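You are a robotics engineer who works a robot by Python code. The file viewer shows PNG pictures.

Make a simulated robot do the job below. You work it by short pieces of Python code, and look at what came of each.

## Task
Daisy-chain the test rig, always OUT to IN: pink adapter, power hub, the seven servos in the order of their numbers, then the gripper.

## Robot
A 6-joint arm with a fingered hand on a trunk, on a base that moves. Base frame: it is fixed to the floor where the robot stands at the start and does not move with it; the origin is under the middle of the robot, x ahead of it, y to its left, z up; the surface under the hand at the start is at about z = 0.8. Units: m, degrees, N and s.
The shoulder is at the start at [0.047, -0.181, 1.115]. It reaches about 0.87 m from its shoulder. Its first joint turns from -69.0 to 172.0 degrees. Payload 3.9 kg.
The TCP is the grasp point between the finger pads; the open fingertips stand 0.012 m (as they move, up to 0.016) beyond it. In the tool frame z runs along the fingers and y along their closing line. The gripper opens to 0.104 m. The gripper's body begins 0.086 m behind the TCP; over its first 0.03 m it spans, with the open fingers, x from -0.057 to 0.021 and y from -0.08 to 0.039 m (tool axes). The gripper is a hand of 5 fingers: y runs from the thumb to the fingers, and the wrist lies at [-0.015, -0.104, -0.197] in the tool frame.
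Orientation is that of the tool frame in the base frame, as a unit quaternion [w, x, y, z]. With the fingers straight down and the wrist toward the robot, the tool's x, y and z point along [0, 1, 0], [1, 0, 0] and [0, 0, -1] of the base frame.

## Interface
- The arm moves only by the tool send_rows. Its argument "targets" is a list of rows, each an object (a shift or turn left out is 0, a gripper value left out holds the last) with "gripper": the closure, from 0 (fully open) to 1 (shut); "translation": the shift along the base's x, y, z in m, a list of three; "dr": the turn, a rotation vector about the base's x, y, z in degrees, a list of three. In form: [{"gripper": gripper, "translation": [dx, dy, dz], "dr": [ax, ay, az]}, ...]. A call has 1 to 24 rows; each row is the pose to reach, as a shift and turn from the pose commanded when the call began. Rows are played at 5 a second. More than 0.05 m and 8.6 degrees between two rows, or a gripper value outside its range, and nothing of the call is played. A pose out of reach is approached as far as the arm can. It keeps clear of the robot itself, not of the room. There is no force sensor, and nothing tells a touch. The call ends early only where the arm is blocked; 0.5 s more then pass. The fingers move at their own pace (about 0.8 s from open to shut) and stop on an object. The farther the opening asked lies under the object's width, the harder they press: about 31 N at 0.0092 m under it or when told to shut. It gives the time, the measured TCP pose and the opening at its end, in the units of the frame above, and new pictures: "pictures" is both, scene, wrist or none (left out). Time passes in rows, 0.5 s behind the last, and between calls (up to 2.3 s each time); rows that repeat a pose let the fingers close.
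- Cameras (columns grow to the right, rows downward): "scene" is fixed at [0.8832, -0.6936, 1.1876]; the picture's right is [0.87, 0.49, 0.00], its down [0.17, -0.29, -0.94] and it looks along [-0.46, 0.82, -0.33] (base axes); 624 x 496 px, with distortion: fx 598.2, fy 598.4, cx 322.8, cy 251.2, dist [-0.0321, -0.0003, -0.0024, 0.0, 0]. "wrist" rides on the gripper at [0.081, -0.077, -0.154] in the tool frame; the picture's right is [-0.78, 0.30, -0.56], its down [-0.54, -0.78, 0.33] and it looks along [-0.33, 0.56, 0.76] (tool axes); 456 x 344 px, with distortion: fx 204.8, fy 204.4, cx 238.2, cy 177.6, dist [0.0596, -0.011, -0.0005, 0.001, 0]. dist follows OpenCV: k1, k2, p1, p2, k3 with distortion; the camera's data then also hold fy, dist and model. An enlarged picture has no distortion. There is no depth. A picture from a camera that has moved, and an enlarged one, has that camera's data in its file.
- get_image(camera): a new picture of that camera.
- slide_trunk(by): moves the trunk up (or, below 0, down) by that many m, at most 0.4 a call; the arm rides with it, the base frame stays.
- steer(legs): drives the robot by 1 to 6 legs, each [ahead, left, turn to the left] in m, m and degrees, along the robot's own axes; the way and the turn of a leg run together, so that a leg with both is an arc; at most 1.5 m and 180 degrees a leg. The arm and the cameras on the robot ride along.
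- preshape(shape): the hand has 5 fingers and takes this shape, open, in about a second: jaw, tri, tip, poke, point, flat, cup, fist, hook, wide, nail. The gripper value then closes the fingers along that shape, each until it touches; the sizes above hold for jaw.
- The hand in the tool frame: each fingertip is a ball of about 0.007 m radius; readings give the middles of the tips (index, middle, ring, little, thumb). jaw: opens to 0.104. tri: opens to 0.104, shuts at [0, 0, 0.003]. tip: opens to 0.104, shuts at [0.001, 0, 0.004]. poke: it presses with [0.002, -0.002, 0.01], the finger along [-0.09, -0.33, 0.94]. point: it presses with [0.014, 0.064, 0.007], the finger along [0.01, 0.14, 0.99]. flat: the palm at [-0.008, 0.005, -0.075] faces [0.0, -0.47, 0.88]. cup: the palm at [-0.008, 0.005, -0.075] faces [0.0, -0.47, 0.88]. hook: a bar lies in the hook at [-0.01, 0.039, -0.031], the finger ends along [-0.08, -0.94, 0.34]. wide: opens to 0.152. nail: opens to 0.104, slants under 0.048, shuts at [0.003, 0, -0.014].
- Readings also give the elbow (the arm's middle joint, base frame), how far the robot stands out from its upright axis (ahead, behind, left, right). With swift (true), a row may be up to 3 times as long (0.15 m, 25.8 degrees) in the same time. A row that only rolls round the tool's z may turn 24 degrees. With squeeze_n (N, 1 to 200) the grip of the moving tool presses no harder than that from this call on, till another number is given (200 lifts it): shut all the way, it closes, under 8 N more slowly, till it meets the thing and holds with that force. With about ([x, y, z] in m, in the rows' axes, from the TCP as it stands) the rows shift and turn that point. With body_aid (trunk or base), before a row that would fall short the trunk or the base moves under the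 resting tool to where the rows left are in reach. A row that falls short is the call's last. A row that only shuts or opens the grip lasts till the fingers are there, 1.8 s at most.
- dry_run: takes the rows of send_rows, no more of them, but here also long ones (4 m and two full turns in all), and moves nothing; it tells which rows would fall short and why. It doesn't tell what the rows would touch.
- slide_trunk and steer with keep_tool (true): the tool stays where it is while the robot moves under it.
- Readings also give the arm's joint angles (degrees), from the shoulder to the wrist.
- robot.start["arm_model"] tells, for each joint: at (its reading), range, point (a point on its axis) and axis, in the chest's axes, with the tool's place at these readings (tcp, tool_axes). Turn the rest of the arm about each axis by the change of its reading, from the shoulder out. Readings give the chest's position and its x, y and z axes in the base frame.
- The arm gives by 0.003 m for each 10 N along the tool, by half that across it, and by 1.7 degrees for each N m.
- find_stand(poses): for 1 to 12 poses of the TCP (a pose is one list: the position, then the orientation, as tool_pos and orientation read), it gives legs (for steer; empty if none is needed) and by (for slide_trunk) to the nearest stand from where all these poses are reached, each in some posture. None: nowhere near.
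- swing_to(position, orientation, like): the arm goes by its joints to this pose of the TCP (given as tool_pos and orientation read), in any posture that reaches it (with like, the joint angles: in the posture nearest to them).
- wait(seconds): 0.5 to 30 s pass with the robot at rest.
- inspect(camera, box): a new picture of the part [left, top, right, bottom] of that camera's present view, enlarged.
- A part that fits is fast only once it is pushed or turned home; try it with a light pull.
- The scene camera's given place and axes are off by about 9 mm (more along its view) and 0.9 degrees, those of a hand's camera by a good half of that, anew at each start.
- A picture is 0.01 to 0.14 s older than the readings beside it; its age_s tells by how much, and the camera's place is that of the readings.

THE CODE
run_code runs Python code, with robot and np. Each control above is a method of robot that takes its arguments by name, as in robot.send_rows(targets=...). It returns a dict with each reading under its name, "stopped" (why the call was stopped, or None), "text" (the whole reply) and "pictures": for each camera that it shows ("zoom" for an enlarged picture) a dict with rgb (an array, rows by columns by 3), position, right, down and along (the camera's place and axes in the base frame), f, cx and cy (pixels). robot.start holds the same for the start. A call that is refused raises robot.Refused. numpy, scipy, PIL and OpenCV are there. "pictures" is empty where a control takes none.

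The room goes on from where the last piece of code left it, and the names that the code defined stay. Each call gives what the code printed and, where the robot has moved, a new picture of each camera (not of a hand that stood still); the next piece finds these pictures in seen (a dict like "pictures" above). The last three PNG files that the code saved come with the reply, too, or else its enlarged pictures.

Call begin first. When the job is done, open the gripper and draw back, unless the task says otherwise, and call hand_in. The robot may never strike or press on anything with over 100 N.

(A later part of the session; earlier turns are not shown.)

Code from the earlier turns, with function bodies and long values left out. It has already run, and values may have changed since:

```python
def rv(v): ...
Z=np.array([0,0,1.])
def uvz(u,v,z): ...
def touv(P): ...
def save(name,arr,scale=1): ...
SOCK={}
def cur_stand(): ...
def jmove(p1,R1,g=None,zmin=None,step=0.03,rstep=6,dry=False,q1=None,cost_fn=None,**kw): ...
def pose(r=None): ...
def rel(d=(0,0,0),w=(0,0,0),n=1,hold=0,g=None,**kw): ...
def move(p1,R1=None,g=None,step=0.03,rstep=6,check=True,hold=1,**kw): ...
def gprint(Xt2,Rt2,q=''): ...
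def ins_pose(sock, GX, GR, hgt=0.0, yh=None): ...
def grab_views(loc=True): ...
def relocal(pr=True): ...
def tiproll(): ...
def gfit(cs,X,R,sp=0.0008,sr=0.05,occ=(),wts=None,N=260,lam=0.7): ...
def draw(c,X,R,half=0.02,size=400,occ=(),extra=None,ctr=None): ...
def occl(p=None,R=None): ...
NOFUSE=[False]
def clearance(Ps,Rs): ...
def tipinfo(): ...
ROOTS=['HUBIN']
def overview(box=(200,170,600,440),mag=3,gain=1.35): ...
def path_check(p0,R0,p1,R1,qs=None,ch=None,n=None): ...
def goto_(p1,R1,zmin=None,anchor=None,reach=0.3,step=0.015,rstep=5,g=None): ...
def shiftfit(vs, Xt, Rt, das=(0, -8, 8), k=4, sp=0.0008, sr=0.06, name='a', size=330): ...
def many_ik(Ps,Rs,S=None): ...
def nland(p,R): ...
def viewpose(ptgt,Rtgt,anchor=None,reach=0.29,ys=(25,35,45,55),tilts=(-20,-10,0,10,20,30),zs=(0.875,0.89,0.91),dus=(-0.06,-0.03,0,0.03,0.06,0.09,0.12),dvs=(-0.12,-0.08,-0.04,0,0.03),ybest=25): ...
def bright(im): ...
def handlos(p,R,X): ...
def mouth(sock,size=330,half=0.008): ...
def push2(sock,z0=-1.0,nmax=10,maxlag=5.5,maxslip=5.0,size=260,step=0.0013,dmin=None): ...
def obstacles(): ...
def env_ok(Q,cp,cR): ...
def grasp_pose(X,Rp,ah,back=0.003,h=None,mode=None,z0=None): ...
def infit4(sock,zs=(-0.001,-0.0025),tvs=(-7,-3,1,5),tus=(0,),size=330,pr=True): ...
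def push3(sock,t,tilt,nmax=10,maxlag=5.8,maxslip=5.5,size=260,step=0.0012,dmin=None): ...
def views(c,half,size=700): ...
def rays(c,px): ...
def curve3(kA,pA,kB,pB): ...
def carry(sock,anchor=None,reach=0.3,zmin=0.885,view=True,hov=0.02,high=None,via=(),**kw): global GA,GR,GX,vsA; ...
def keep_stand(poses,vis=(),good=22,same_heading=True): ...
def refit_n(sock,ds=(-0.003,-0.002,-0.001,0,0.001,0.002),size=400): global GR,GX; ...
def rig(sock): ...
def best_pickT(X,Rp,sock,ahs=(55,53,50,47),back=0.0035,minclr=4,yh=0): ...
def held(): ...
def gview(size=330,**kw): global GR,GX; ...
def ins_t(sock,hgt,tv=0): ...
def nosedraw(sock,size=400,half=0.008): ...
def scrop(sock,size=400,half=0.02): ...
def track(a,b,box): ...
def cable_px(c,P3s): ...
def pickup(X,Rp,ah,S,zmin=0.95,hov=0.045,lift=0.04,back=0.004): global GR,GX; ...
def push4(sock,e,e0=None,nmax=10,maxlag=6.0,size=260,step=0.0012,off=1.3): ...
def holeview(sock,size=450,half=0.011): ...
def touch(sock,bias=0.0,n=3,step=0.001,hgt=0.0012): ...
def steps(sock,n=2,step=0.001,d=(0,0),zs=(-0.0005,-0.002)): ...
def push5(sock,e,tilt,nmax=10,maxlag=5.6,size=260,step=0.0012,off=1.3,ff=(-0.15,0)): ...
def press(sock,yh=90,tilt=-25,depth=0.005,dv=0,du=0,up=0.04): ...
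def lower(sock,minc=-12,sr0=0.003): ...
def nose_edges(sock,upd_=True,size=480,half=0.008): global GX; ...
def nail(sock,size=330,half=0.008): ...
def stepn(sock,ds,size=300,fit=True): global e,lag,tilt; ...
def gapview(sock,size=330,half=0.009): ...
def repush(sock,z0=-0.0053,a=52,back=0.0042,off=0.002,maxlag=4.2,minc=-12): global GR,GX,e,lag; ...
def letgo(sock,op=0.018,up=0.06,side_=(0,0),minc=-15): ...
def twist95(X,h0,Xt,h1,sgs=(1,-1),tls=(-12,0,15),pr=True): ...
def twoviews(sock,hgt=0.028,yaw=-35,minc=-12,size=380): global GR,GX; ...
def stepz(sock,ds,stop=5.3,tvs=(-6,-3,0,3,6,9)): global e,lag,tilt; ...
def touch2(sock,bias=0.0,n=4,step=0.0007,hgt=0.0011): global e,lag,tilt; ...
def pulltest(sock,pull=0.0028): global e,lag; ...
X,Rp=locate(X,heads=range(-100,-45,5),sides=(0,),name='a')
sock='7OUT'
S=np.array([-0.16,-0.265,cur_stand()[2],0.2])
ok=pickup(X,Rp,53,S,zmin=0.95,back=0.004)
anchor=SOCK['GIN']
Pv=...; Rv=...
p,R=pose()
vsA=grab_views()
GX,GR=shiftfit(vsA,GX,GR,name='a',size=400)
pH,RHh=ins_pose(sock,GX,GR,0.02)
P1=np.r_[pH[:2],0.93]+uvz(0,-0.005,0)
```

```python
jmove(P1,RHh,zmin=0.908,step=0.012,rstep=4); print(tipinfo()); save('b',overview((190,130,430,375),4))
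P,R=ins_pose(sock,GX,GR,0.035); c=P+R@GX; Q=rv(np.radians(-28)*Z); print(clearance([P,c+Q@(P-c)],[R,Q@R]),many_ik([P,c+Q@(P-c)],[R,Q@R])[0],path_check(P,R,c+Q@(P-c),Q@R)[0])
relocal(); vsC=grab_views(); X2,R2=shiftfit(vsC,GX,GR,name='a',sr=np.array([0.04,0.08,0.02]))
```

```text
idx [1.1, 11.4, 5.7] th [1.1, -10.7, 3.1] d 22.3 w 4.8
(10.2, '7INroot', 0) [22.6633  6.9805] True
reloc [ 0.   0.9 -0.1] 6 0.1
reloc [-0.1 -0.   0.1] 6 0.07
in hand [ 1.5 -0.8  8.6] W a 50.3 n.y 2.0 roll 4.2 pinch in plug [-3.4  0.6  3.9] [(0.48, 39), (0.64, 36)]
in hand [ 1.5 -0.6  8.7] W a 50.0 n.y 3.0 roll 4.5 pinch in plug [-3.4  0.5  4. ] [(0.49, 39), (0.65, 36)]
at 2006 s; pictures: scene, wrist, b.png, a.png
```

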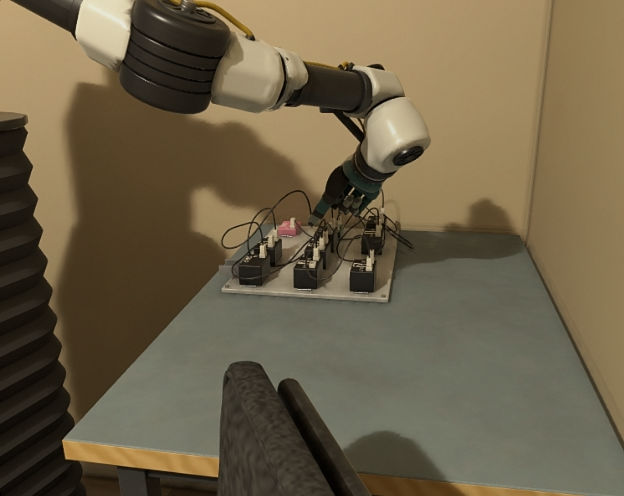

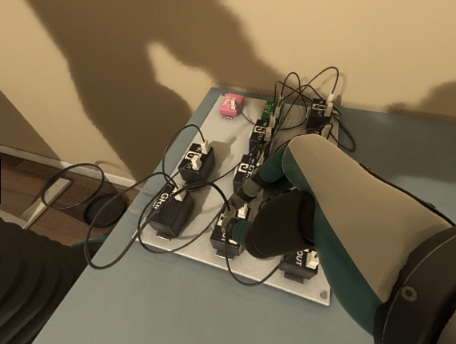

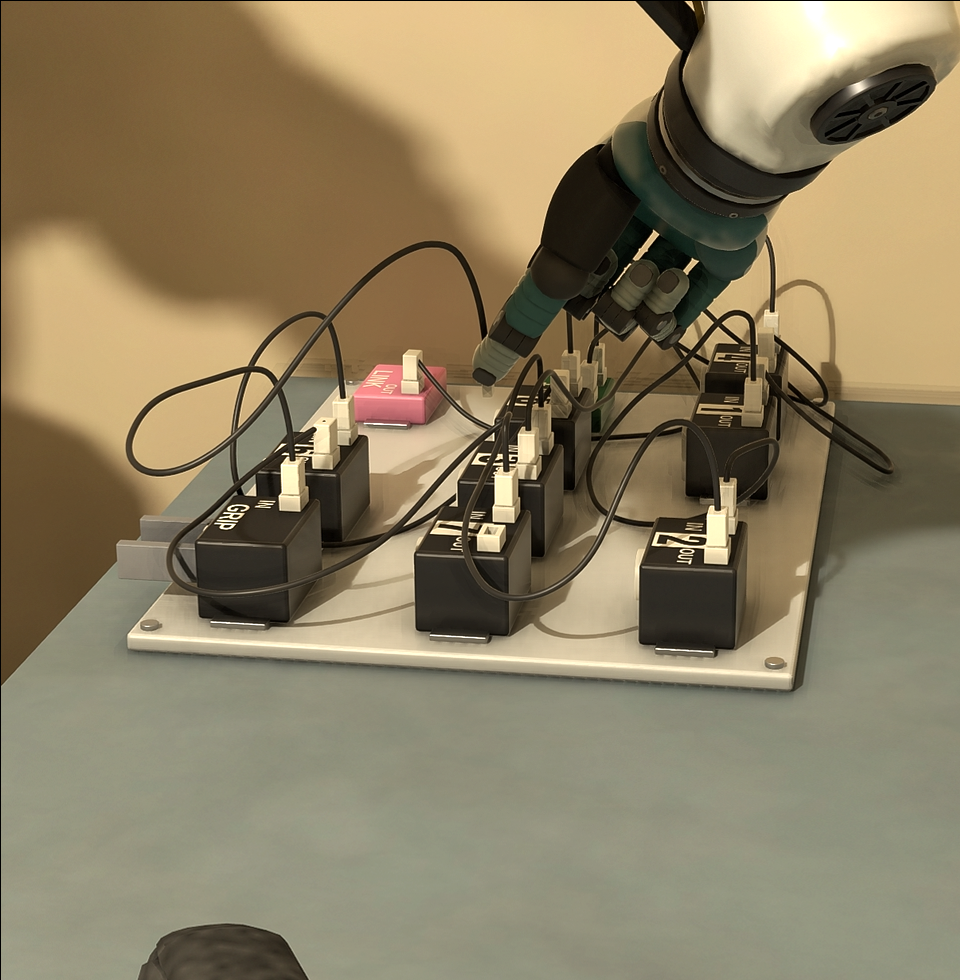

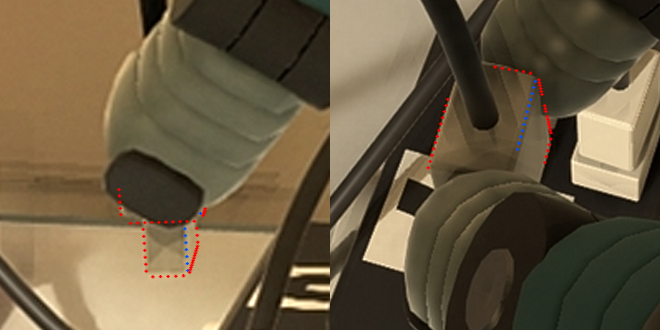

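```python
GX,GR=X2,R2; P,R=ins_pose(sock,GX,GR,0.025); c=P+R@GX
for yw in (-25,-20,25,35): Q=rv(np.radians(yw)*Z); print(yw,clearance([P,c+Q@(P-c)],[R,Q@R]),many_ik([P,c+Q@(P-c)],[R,Q@R])[0],path_check(P,R,c+Q@(P-c),Q@R)[0],nland(c+Q@(P-c),Q@R))
vsB,vsC=twoviews(sock,hgt=0.025,yaw=-24)
```

```text
-25 (9.0, '2OUTroot', 16) [22.6952  9.1799] True 13
-20 (9.0, '2OUTroot', 16) [22.6952 12.53  ] True 14
25 (0.3, '7INroot', 0) [ 22.6952 -99.    ] False 20
35 (-0.2, '7INroot', 0) [ 22.6952 -99.    ] False 17
reloc [ 0.3  0.1 -0.4] 14 0.08
reloc [ 0. -0.  0.] 14 0.08
in hand [ 0.9 -2.3  8.9] W a 51.0 n.y 6.5 roll 2.8 pinch in plug [-3.8  2.5  3.7] [(0.61, 60), (0.73, 35)]
in hand [ 0.9 -2.3  8.9] W a 51.1 n.y 6.6 roll 2.6 pinch in plug [-3.8  2.6  3.7] [(0.61, 60), (0.73, 35)]
reloc [-0.3  0.  -0.2] 7 0.06
reloc [ 0. -0.  0.] 7 0.05
in hand [ 0.4 -1.5  9.8] W a 48.4 n.y 8.0 roll 3.2 pinch in plug [-4.7  1.9  4. ] [(0.56, 41), (0.69, 31)]
in hand [ 0.4 -1.3  9.9] W a 48.4 n.y 8.4 roll 3.3 pinch in plug [-4.7  1.8  4.1] [(0.56, 41), (0.7, 32)]
in hand [ 0.8 -2.3  8.9] W a 50.1 n.y 5.5 roll 3.2 pinch in plug [-3.8  2.4  3.7] [(0.6, 62), (0.72, 36), (0.48, 37), (0.69, 36)]
in hand [ 0.8 -2.2  9. ] W a 50.1 n.y 5.9 roll 2.9 pinch in plug [-3.9  2.4  3.7] [(0.59, 63), (0.72, 36), (0.56, 38), (0.7, 36)]
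tips d 22.6 roll 4.2 ny -7.7
at 2010 s; pictures: scene, wrist, a.png
```

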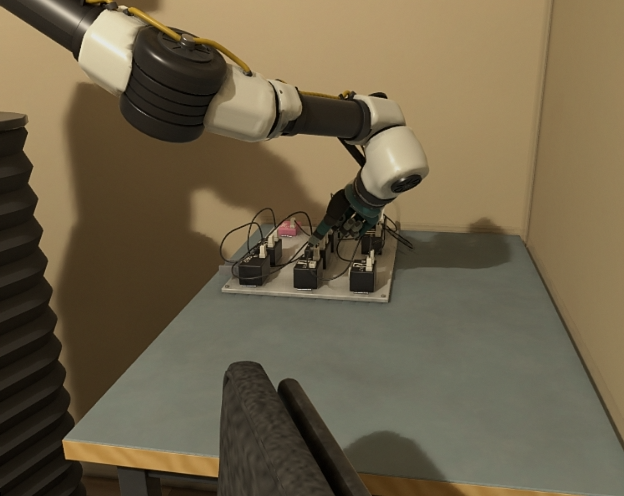

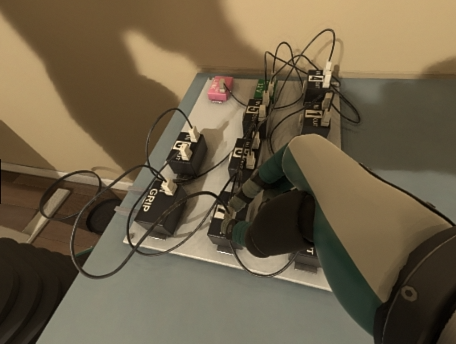

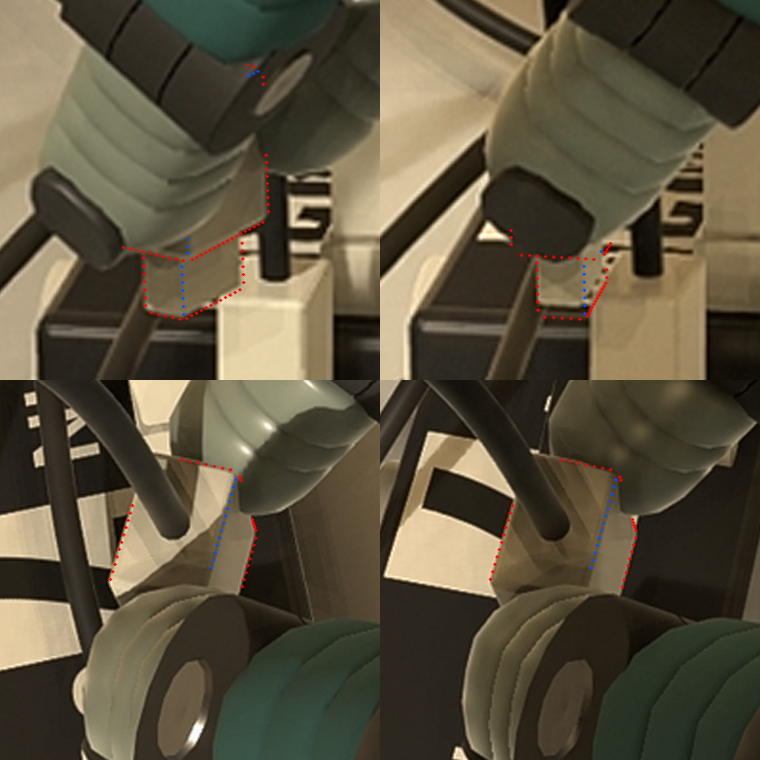

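```python
P,R=ins_pose(sock,GX,GR,-0.008); RT=list(ROOTS); print(clearance([P],[R]),many_ik([P],[R])[0]); ROOTS[:]=[]; print('no roots',clearance([P],[R])); ROOTS[:]=RT
lower(sock,minc=-14,sr0=0.015); save('b',overview((230,160,430,330),4))
```

```text
(-3.2, '2OUTroot', 20) [21.4359]
no roots (4.7, '7INplug', 0)
reloc [-0.2  0.2  0.2] 7 0.09
idx [1.5, 8.8, 5.4] th [0.7, -13.7, 3.8] d 22.6 w 2.9
tip-sock [-1.21 -0.34  8.21] tilt [-0.2  0. ] yaw -0.2 [(0.66, 40), (0.68, 35)] loc 7 | vs rigid [0.  0.1 0.1] tips d 22.6 roll 4.2 ny -7.7
in hand [ 0.8 -2.1  8.9] W a 50.2 n.y 6.1 roll 2.7 pinch in plug [-3.8  2.4  3.6] 
tip-sock [0.75 1.12 3.13] tilt [-0.5  0. ] yaw -0.7 [(0.63, 41), (0.69, 35)] loc 7 | vs rigid [-0.1  0.1 -0.2] tips d 22.6 roll 4.2 ny -7.9
in hand [ 0.7 -2.   9.1] W a 50.5 n.y 6.1 roll 2.2 pinch in plug [-4.1  2.3  3.6]
at 2012 s; pictures: scene, wrist, a.png, b.png
```

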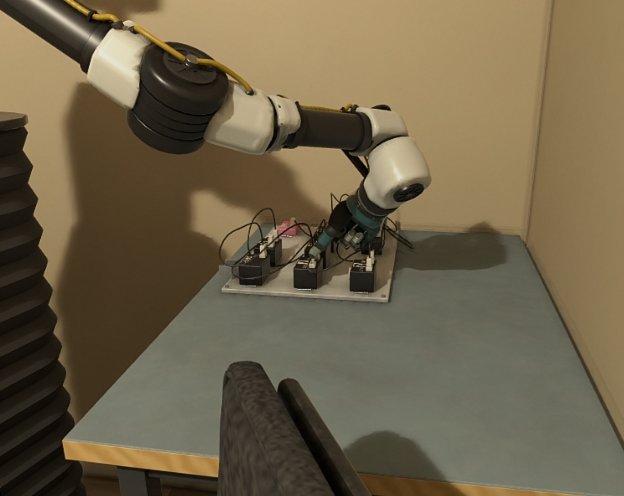

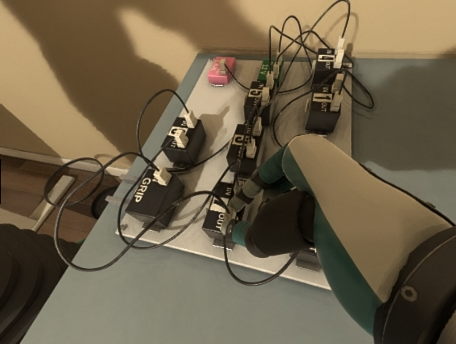

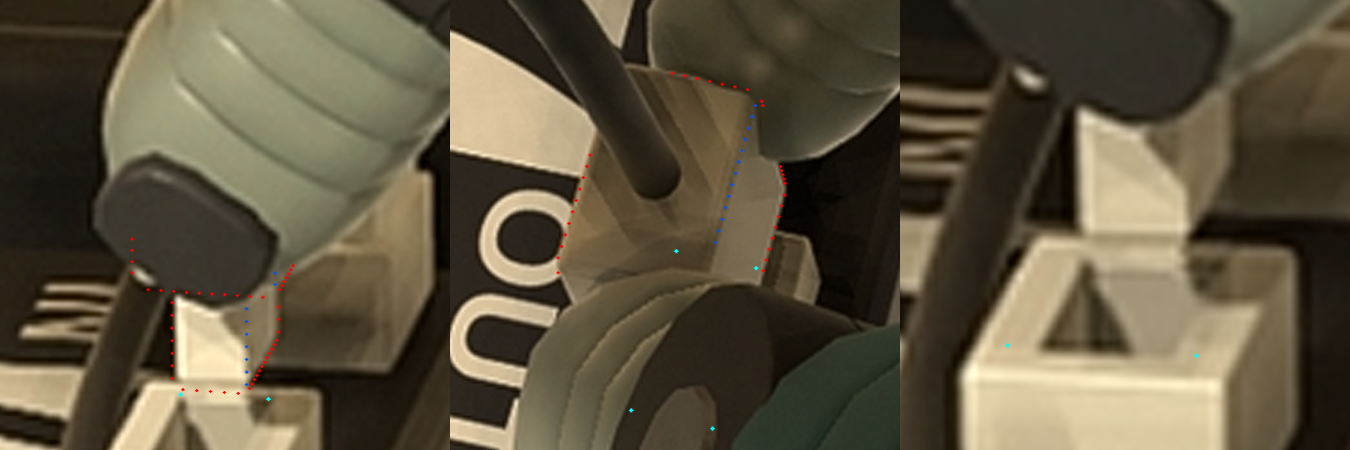

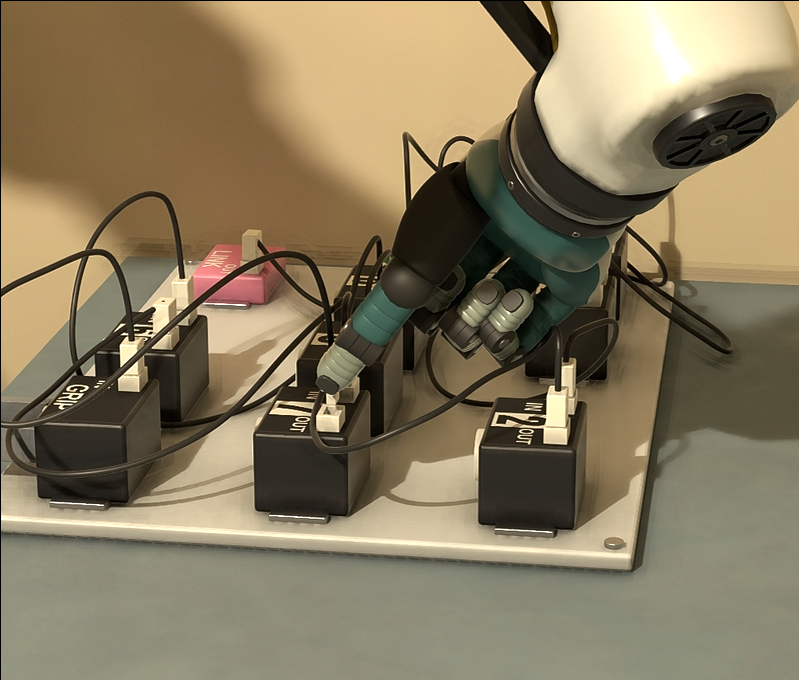

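```python
rel(uvz(-0.0005,-0.0008,0.0025),n=2,hold=1); relocal(); vs=grab_views(); oc=occl(np.zeros(3),np.eye(3)); out=[]
for dz in (0,0.0006,0.0012):
    X1,R1,q=gfit(vs,GX-dz*GR[:,0]+[0,-0.4*dz,0],GR,0.0004,np.array([0.02,0.025,0.02]),oc,N=200); out.append((sum((a-0.3)*b for a,b in q),X1,R1,q)); gprint(X1,R1,q)
out.sort(key=lambda x:-x[0]); _,GX,GR,q=out[0]; gprint(GX,GR,q); rig(sock)
save('a',np.hstack([draw(c,GX,GR,0.011,500,occ=oc,ctr=GX+0.005*GR[:,0]) for c in vs]+[mouth(sock,500)]))
```

```text
reloc [-0.3 -0.3  0.6] 6 0.05
reloc [0. 0. 0.] 7 0.12
in hand [ 0.6 -2.   9.2] W a 50.5 n.y 6.4 roll 1.7 pinch in plug [-4.2  2.3  3.6] [(0.69, 41), (0.69, 35)]
in hand [ 0.7 -2.1  9.1] W a 50.3 n.y 6.6 roll 2.0 pinch in plug [-4.1  2.5  3.6] [(0.69, 40), (0.68, 35)]
in hand [ 0.8 -2.3  8.9] W a 50.4 n.y 6.3 roll 1.9 pinch in plug [-3.8  2.6  3.6] [(0.66, 40), (0.68, 36)]
in hand [ 0.6 -2.   9.2] W a 50.5 n.y 6.4 roll 1.7 pinch in plug [-4.2  2.3  3.6] [(0.69, 41), (0.69, 35)]
rigid [0.3 0.  6.5] lag [0. 0. 0.] idx [1.5, 8.8, 5.4] th [0.7, -13.7, 3.8] d 22.6 w 2.9 raw [ 0.8  0.2 -0.1]
at 2013 s; pictures: scene, wrist, a.png
```

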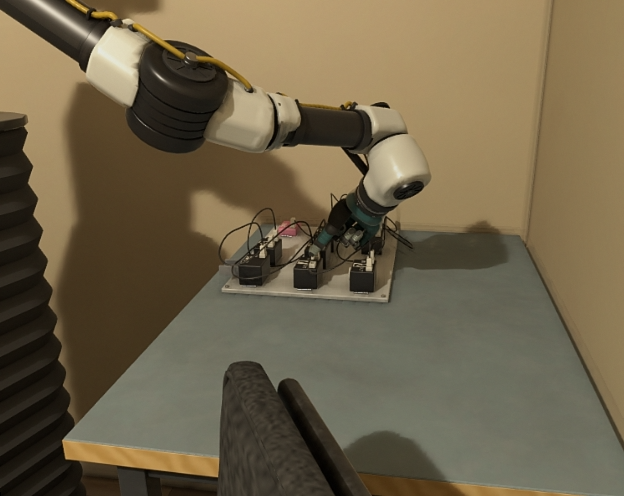

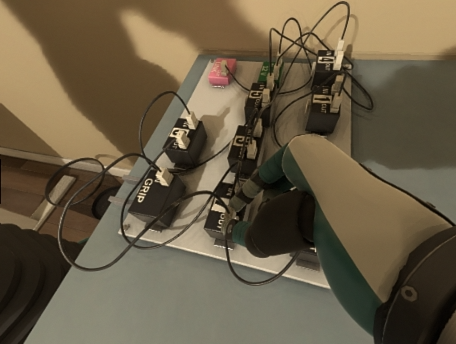

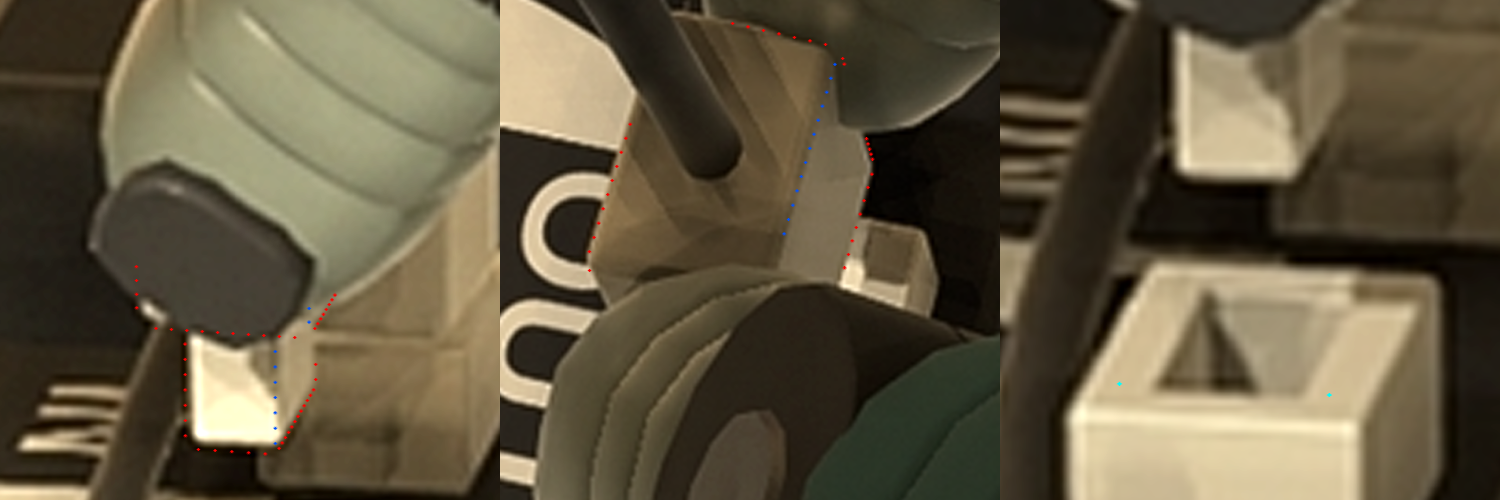

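```python
GX=GX-0.00015*GR[:,0]+np.array([0,-0.00007,0]); touch2(sock,-0.0001,n=5)
```

```text
[0.26 0.06 6.61]; [0.03 0.15 2.65]; [-0.05  0.13  2.65]; [ 0.9  -0.48  1.78]; [ 0.   -0.01  0.7 ]; 
rigid [-0.  -0.1  0.1] lag [-0.   0.   0.1] d 22.6 | fit [-0.2  0.1 -0.2] tilt [0. 0.] yaw -0 [0.63, 0.7] 
rigid [-0.1 -0.1  0.1] lag [-0.1  0.   0.8] d 22.6 | fit [-0.2  0.1 -0.3] tilt [0. 0.] yaw -1 [0.64, 0.7] 
rigid [-0.1 -0.6 -0.8] lag [-0.1 -0.5  0.6] d 21.5 | fit [-0.3  0.  -0.9] tilt [-1.  2.] yaw -0 [0.59, 0.68] 
rigid [-0.2 -0.6 -1.3] lag [-0.3 -0.4  0.8] d 22.5 | fit [-0.2 -0.1 -1.5] tilt [-0. -0.] yaw -0 [0.57, 0.62]
at 2019 s; pictures: scene, wrist, b.png
```

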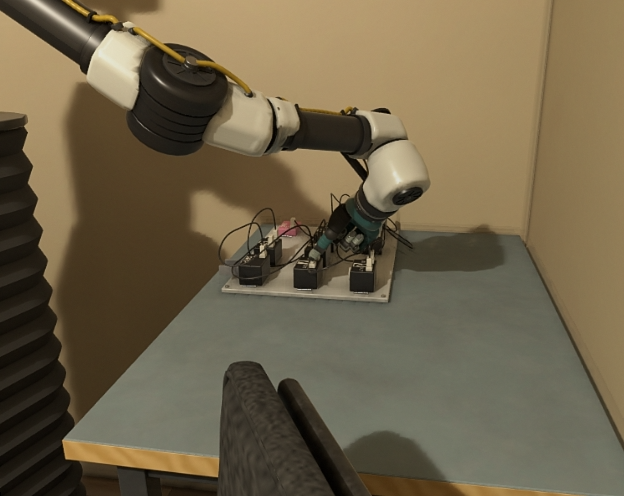

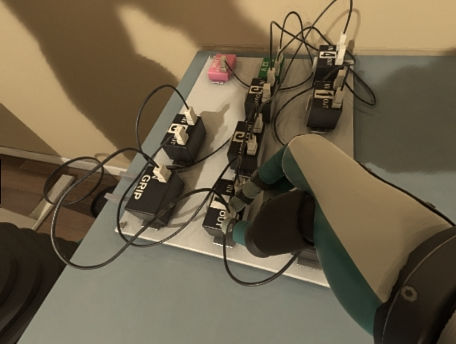

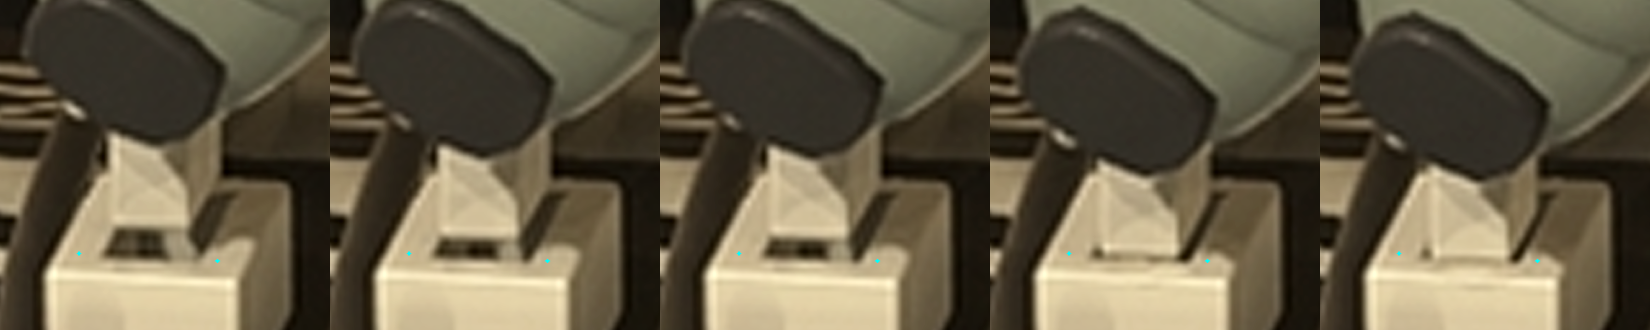

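```python
ck=stepz(sock,[(0.1,0.0,-0.8)]*3,stop=3.0)
```

```text
rigid [ 0.4 -0.4 -1.5] lag [ 0.3 -0.3  1.4] d 20.4 | fit [-0.4  0.3 -1.1] tilt [-3.  3.] yaw -1 [0.57, 0.66] [(20, 3, np.float64(-1.1)), (19, 0, np.float64(-1.3)), (19, 9, np.float64(-0.3))]
rigid [ 0.5 -0.2 -1.9] lag [ 0.2 -0.1  1.8] d 20.4 | fit [ 0.1  0.2 -0.6] tilt [-2.  9.] yaw -1 [0.6, 0.6] [(19, 9, np.float64(-0.6)), (19, 9, np.float64(-0.5)), (19, -5, np.float64(-2.1))]
rigid [ 0.7 -0.  -2.3] lag [0.3 0.1 2.2] d 20.4 | fit [-0.1  0.2 -1.8] tilt [-3. -0.] yaw 1 [0.56, 0.72] [(20, 0, np.float64(-1.8)), (19, 0, np.float64(-1.7)), (19, 5, np.float64(-1.0))]
at 2022 s; pictures: scene, wrist, a.png
```

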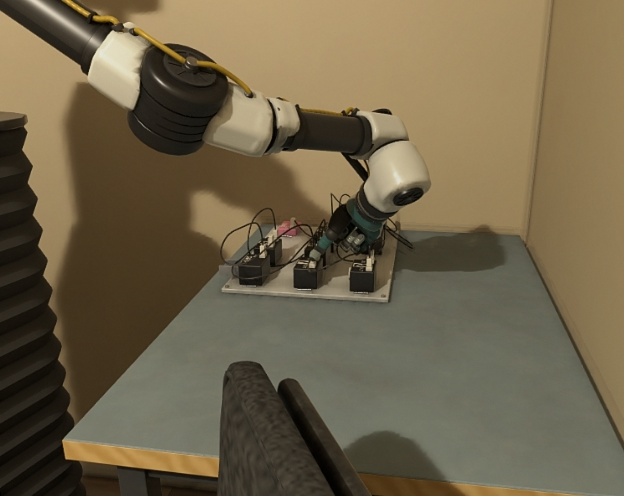

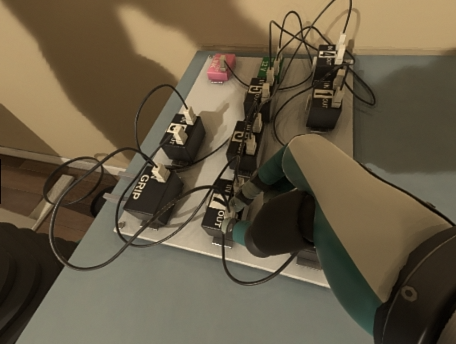

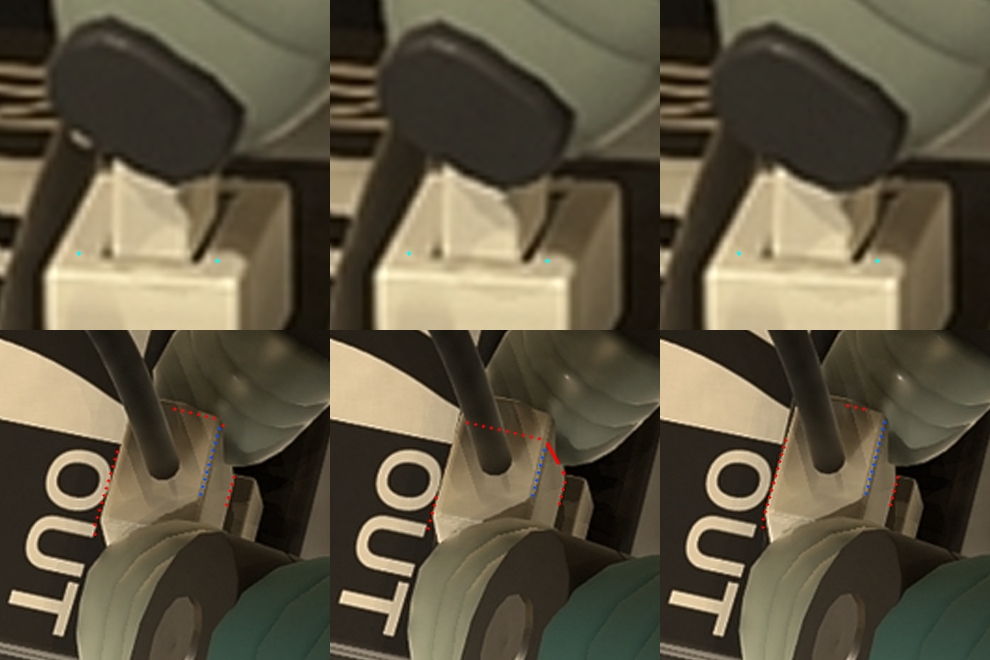

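```python
ck=stepz(sock,[(-0.35,-0.05,-0.8),(-0.2,-0.05,-0.8)],stop=3.8,tvs=(-4,0,4))
```

```text
rigid [ 0.3  0.2 -2.7] lag [0.3 0.4 2.6] d 22.2 | fit [ 0. -0. -2.] tilt [ 1. -0.] yaw -0 [0.57, 0.57] [(19, 0, np.float64(-2.0)), (19, 0, np.float64(-1.5)), (18, 5, np.float64(-1.2))]
rigid [ 0.8  0.2 -3.1] lag [1.  0.4 3. ] d 22.2 | fit [-0.   0.  -1.9] tilt [-1. -0.] yaw -0 [0.62, 0.59] [(22, 0, np.float64(-1.9)), (22, 0, np.float64(-1.8)), (21, -3, np.float64(-2.1))]
at 2023 s; pictures: scene, wrist, a.png
```

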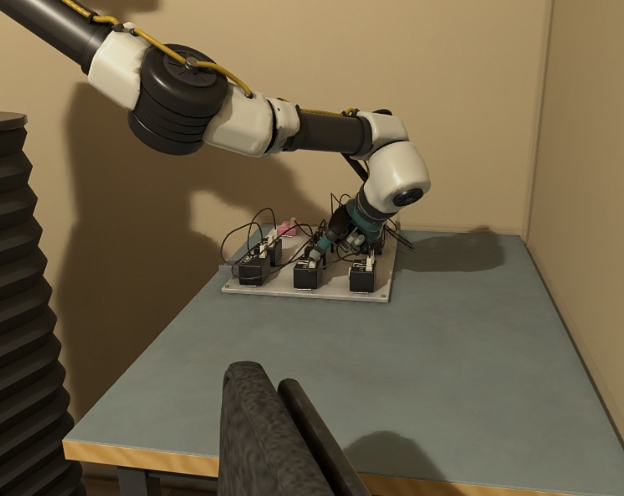

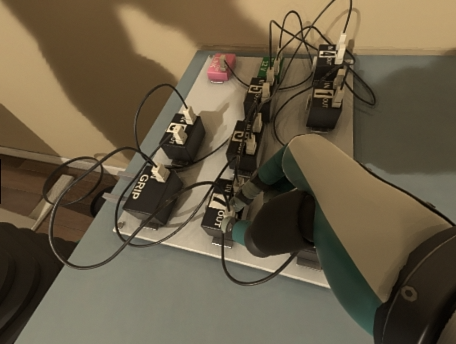

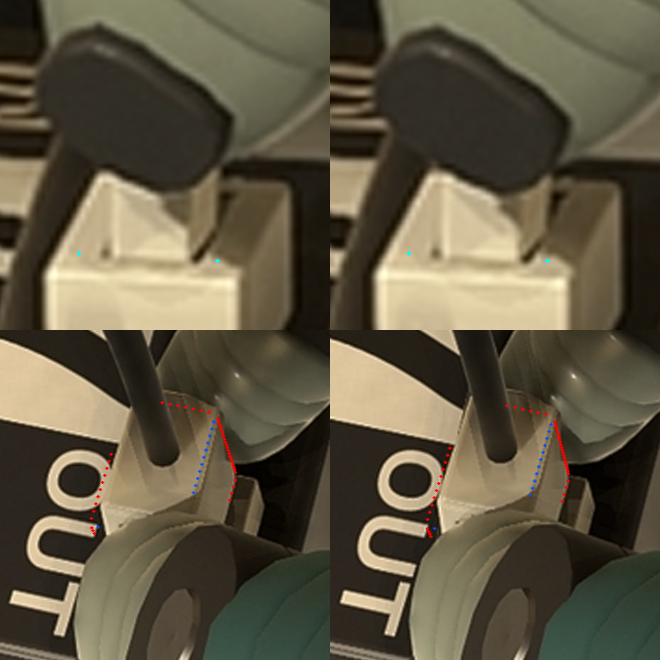

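```python
ims=[]
for d in ((0.3,0.2,2.8),(0,0,1.2),(0,0,1.2),(0,0,1.5)):
    rel(uvz(*d)/1000,n=2,hold=1); ims.append(mouth(sock)); rig(sock)
save('b',np.hstack(ims)); rel(0.006*Z,n=2,hold=1); NOFUSE[0]=False; relocal(); relocal()
vsB,vsC=twoviews(sock,hgt=0.02,yaw=-24)
```

```text
rigid [ 0.4 -0.2 -2.2] lag [ 0.3 -0.2  1.1] idx [1.2, 10.2, 4.3] th [0.2, -11.9, 2.9] d 22.2 w 1.6 raw [ 0.8 -0.4  1.1]
rigid [ 0.  -0.6 -1.5] lag [-0.1 -0.6  0.6] idx [1.2, 10.2, 4.3] th [0.2, -11.9, 2.9] d 22.2 w 1.6 raw [ 0.6 -0.3  1. ]
rigid [ 0.1 -2.  -0.6] lag [ 0.1 -1.9  0.3] idx [1.2, 10.2, 4.3] th [0.2, -11.9, 2.9] d 22.2 w 3.1 raw [1.5 0.6 0.3]
rigid [-0.3 -0.4  0.3] lag [-0.3 -0.3 -0.3] idx [1.2, 10.2, 4.3] th [0.2, -11.9, 2.9] d 22.2 w 3.1 raw [-0.3  0.  -0.1]
reloc [-0.6 -0.5  1. ] 8 0.2
reloc [ 0. -0.  0.] 8 0.15
reloc [ 0.3  0.1 -0.5] 9 0.1
reloc [ 0.1 -0.   0. ] 9 0.08
in hand [ 0.7 -2.5  8.2] W a 48.5 n.y 1.2 roll 4.9 pinch in plug [-3.4  2.3  3.4] [(0.64, 59), (0.66, 40)]
in hand [ 0.7 -2.5  8.2] W a 48.4 n.y 1.2 roll 5.1 pinch in plug [-3.4  2.3  3.4] [(0.65, 59), (0.66, 41)]
reloc [ 0.2  0.6 -0.1] 7 0.07
reloc [-0.1 -0.1 -0.1] 6 0.04
in hand [ 0.6 -2.1  8.5] W a 48.9 n.y 1.7 roll 3.6 pinch in plug [-3.7  2.   3.3] [(0.56, 42), (0.64, 40)]
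in hand [ 0.6 -2.   8.4] W a 48.9 n.y 2.4 roll 3.1 pinch in plug [-3.7  2.   3.3] [(0.57, 42), (0.64, 40)]
in hand [ 0.7 -2.3  8.3] W a 49.0 n.y 1.2 roll 4.2 pinch in plug [-3.6  2.2  3.3] [(0.64, 60), (0.66, 40), (0.55, 41), (0.63, 40)]
in hand [ 0.7 -2.3  8.3] W a 48.7 n.y 1.3 roll 4.4 pinch in plug [-3.6  2.1  3.3] [(0.65, 60), (0.66, 40), (0.56, 41), (0.64, 40)]
tips d 23.2 roll 5.4 ny -2.5
at 2030 s; pictures: scene, wrist, b.png, a.png
```

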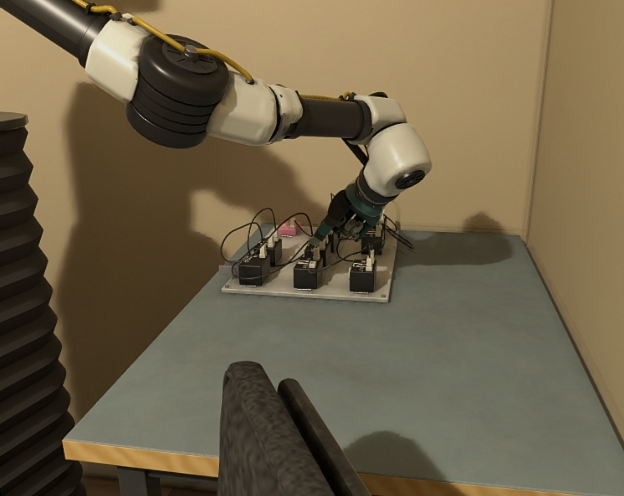

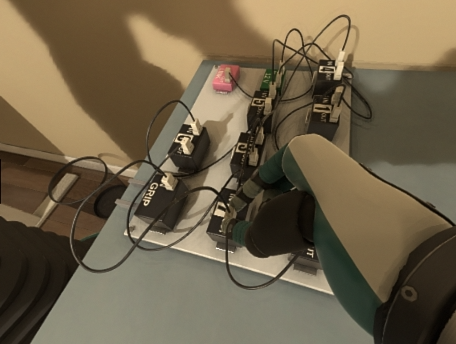

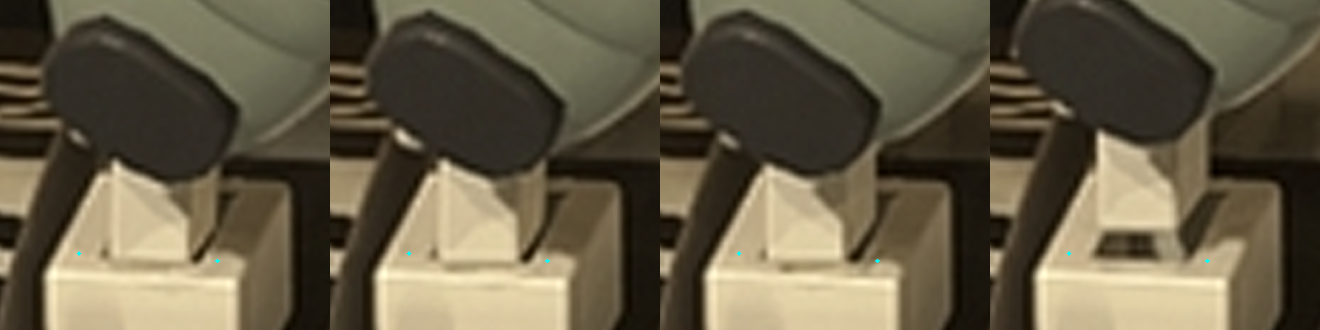

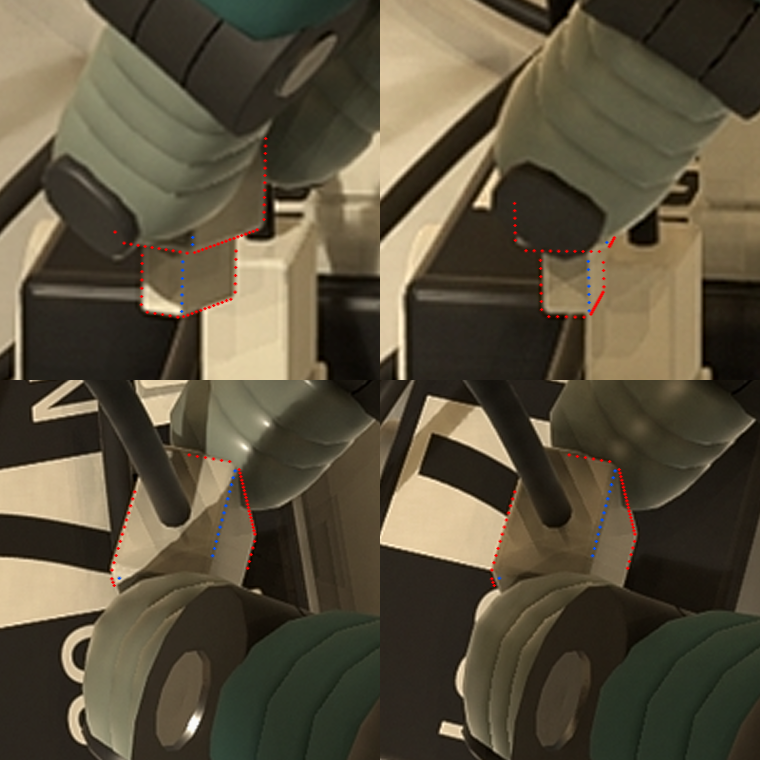

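```python
lower(sock,minc=-14,sr0=0.01); touch2(sock,0.0001,n=5)
```

```text
reloc [-0.7 -0.2  0.1] 7 0.12
idx [1.2, 10.2, 4.3] th [-0.1, -12.9, 2.5] d 23.2 w 3.1
tip-sock [0.42 0.21 7.36] tilt [0.5 0.3] yaw 0.0 [(0.52, 38), (0.63, 40)] loc 7 | vs rigid [ 0.1 -0.  -0. ] tips d 23.2 roll 5.4 ny -2.5
in hand [ 0.7 -2.4  8.3] W a 48.2 n.y 1.4 roll 4.5 pinch in plug [-3.5  2.2  3.3] 
tip-sock [-0.24 -0.09  2.99] tilt [-0.1 -0.1] yaw -0.0 [(0.55, 38), (0.62, 39)] loc 6 | vs rigid [-0.   0.2 -0.5] tips d 23.2 roll 5.4 ny -2.6
in hand [ 0.4 -2.2  8.7] W a 48.2 n.y 1.5 roll 4.5 pinch in plug [-4.   2.1  3.4] 
[-0.2  -0.17  3.09]; [0.65 0.29 2.24]; [0.62 0.31 1.51]; [0.39 0.34 1.41]; [ 0.38 -0.43  1.57]; [ 0.48 -0.49  1.6 ]; [-1.09 -0.87  1.34]; [ 0.09 -0.49  1.63]; [ 0.09 -0.32  0.88]; [-0.1   0.46  0.81]; 
rigid [-0.3  0.8  0.2] lag [-0.7  0.3  0.4] d 22.3 | fit [0.2 0.3 0.9] tilt [2. 1.] yaw -0 [0.56, 0.62] 
rigid [-0.4  0.7 -0.4] lag [-0.9  0.5  0.5] d 22.3 | fit [0.3 0.4 0.5] tilt [2. 0.] yaw -0 [0.61, 0.61] 
rigid [-0.2  0.1 -1.2] lag [-0.8 -0.1  0.5] d 21.2 | fit [0.3 0.1 0.4] tilt [2. 4.] yaw 1 [0.65, 0.59]
at 2042 s; pictures: scene, wrist, a.png, b.png
```

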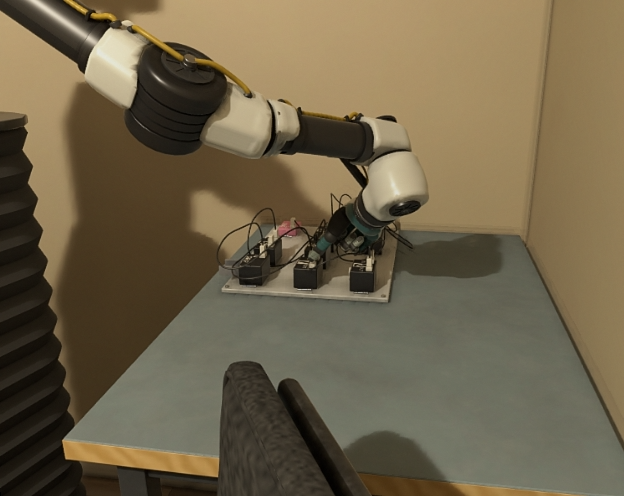

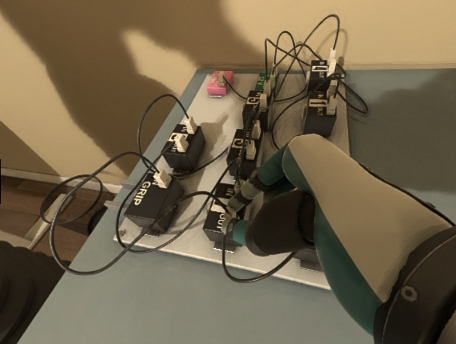

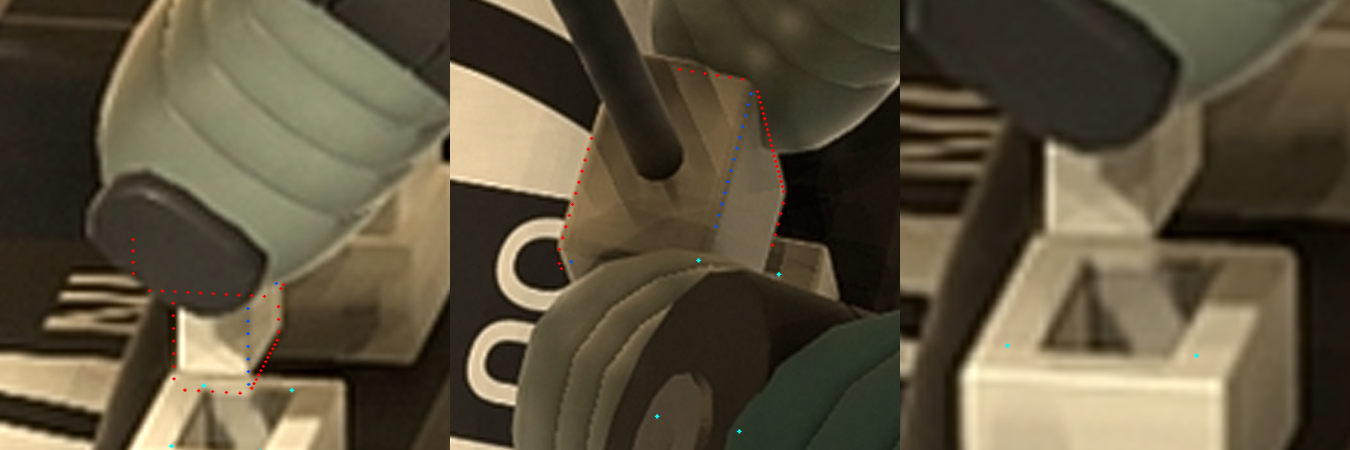

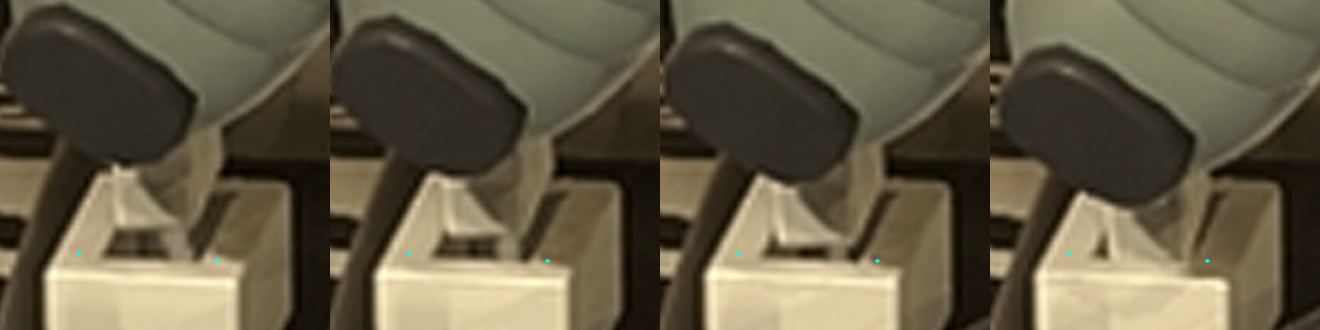

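```python
GX=GX-0.0007*GR[:,0]+np.array([0,-0.0002,0])
ck=stepz(sock,[(0.1,0.05,-0.8)]*3,stop=3.0,tvs=(-4,0,4))
```

```text
rigid [ 0.6 -0.1 -1. ] lag [-0.1 -0.2  0.7] d 21.9 | fit [ 0.1  0.2 -0.4] tilt [0. 4.] yaw 0 [0.63, 0.56] [(20, 4, np.float64(-0.4)), (19, 1, np.float64(-0.8)), (18, -3, np.float64(-0.6))]
rigid [ 0.6 -0.1 -1. ] lag [-0.2 -0.2  1.5] d 21.9 | fit [ 0.   0.  -0.8] tilt [0. 1.] yaw 1 [0.62, 0.59] [(19, 1, np.float64(-0.8)), (19, 5, np.float64(-0.5)), (18, -3, np.float64(-0.8))]
rigid [ 0.8 -0.1 -1.6] lag [-0.1 -0.3  1.7] d 21.9 | fit [ 0.1  0.1 -0.3] tilt [-1.  3.] yaw -0 [0.71, 0.58] [(22, 3, np.float64(-0.3)), (21, 5, np.float64(-0.3)), (21, 2, np.float64(-0.5))]
at 2044 s; pictures: scene, wrist, a.png
```

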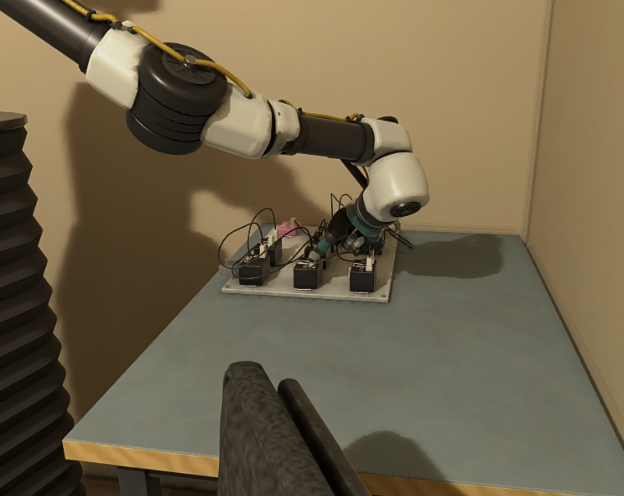

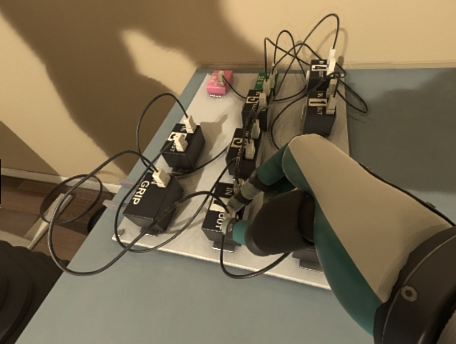

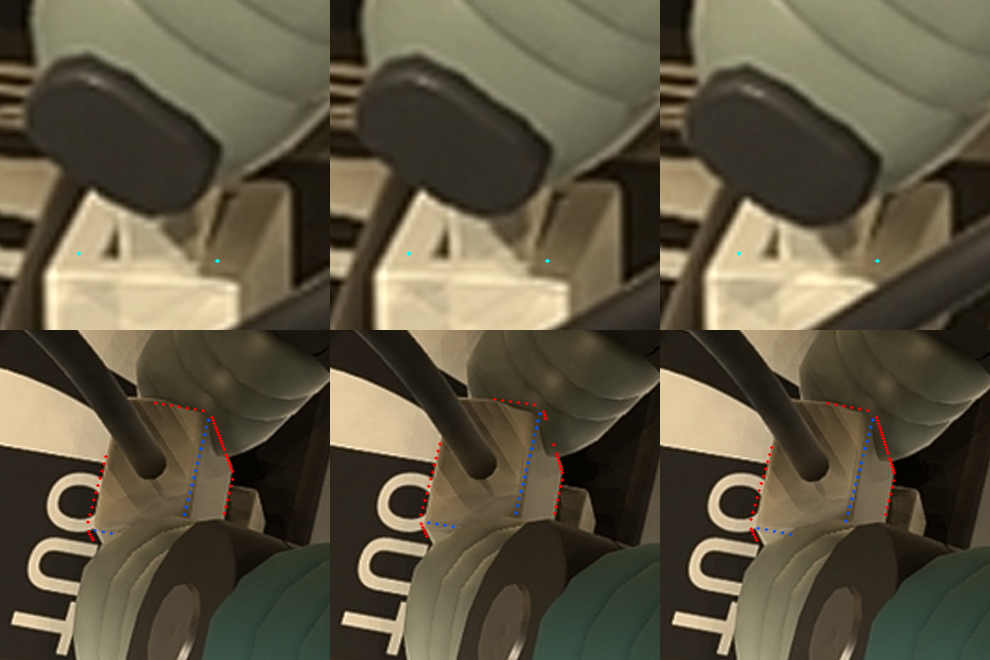

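```python
ck=stepz(sock,[(-0.3,0.1,-0.7),(-0.2,0.1,-0.7),(0,0.1,-0.7)],stop=3.2,tvs=(-4,0,4,8))
```

```text
rigid [ 0.8 -0.1 -1.7] lag [ 0.2 -0.4  2.3] d 21.9 | fit [ 0.1  0.2 -0.2] tilt [-1.  3.] yaw -1 [0.71, 0.58] [(22, 3, np.float64(-0.2)), (20, 5, np.float64(-0.4)), (20, 1, np.float64(-0.7))]
rigid [ 0.6  0.2 -2.1] lag [ 0.2 -0.2  2.6] d 21.9 | fit [-0.  -0.1 -0.7] tilt [1. 2.] yaw -0 [0.69, 0.59] [(22, 2, np.float64(-0.7)), (22, 3, np.float64(-0.2)), (21, 5, np.float64(-0.7))]
rigid [ 0.6  0.2 -2.5] lag [ 0.2 -0.3  2.9] d 21.9 | fit [-0.   0.1 -0.4] tilt [-0.  3.] yaw -1 [0.71, 0.61] [(24, 3, np.float64(-0.4)), (23, 3, np.float64(-0.9)), (23, 1, np.float64(-0.8))]
at 2047 s; pictures: scene, wrist, a.png
```

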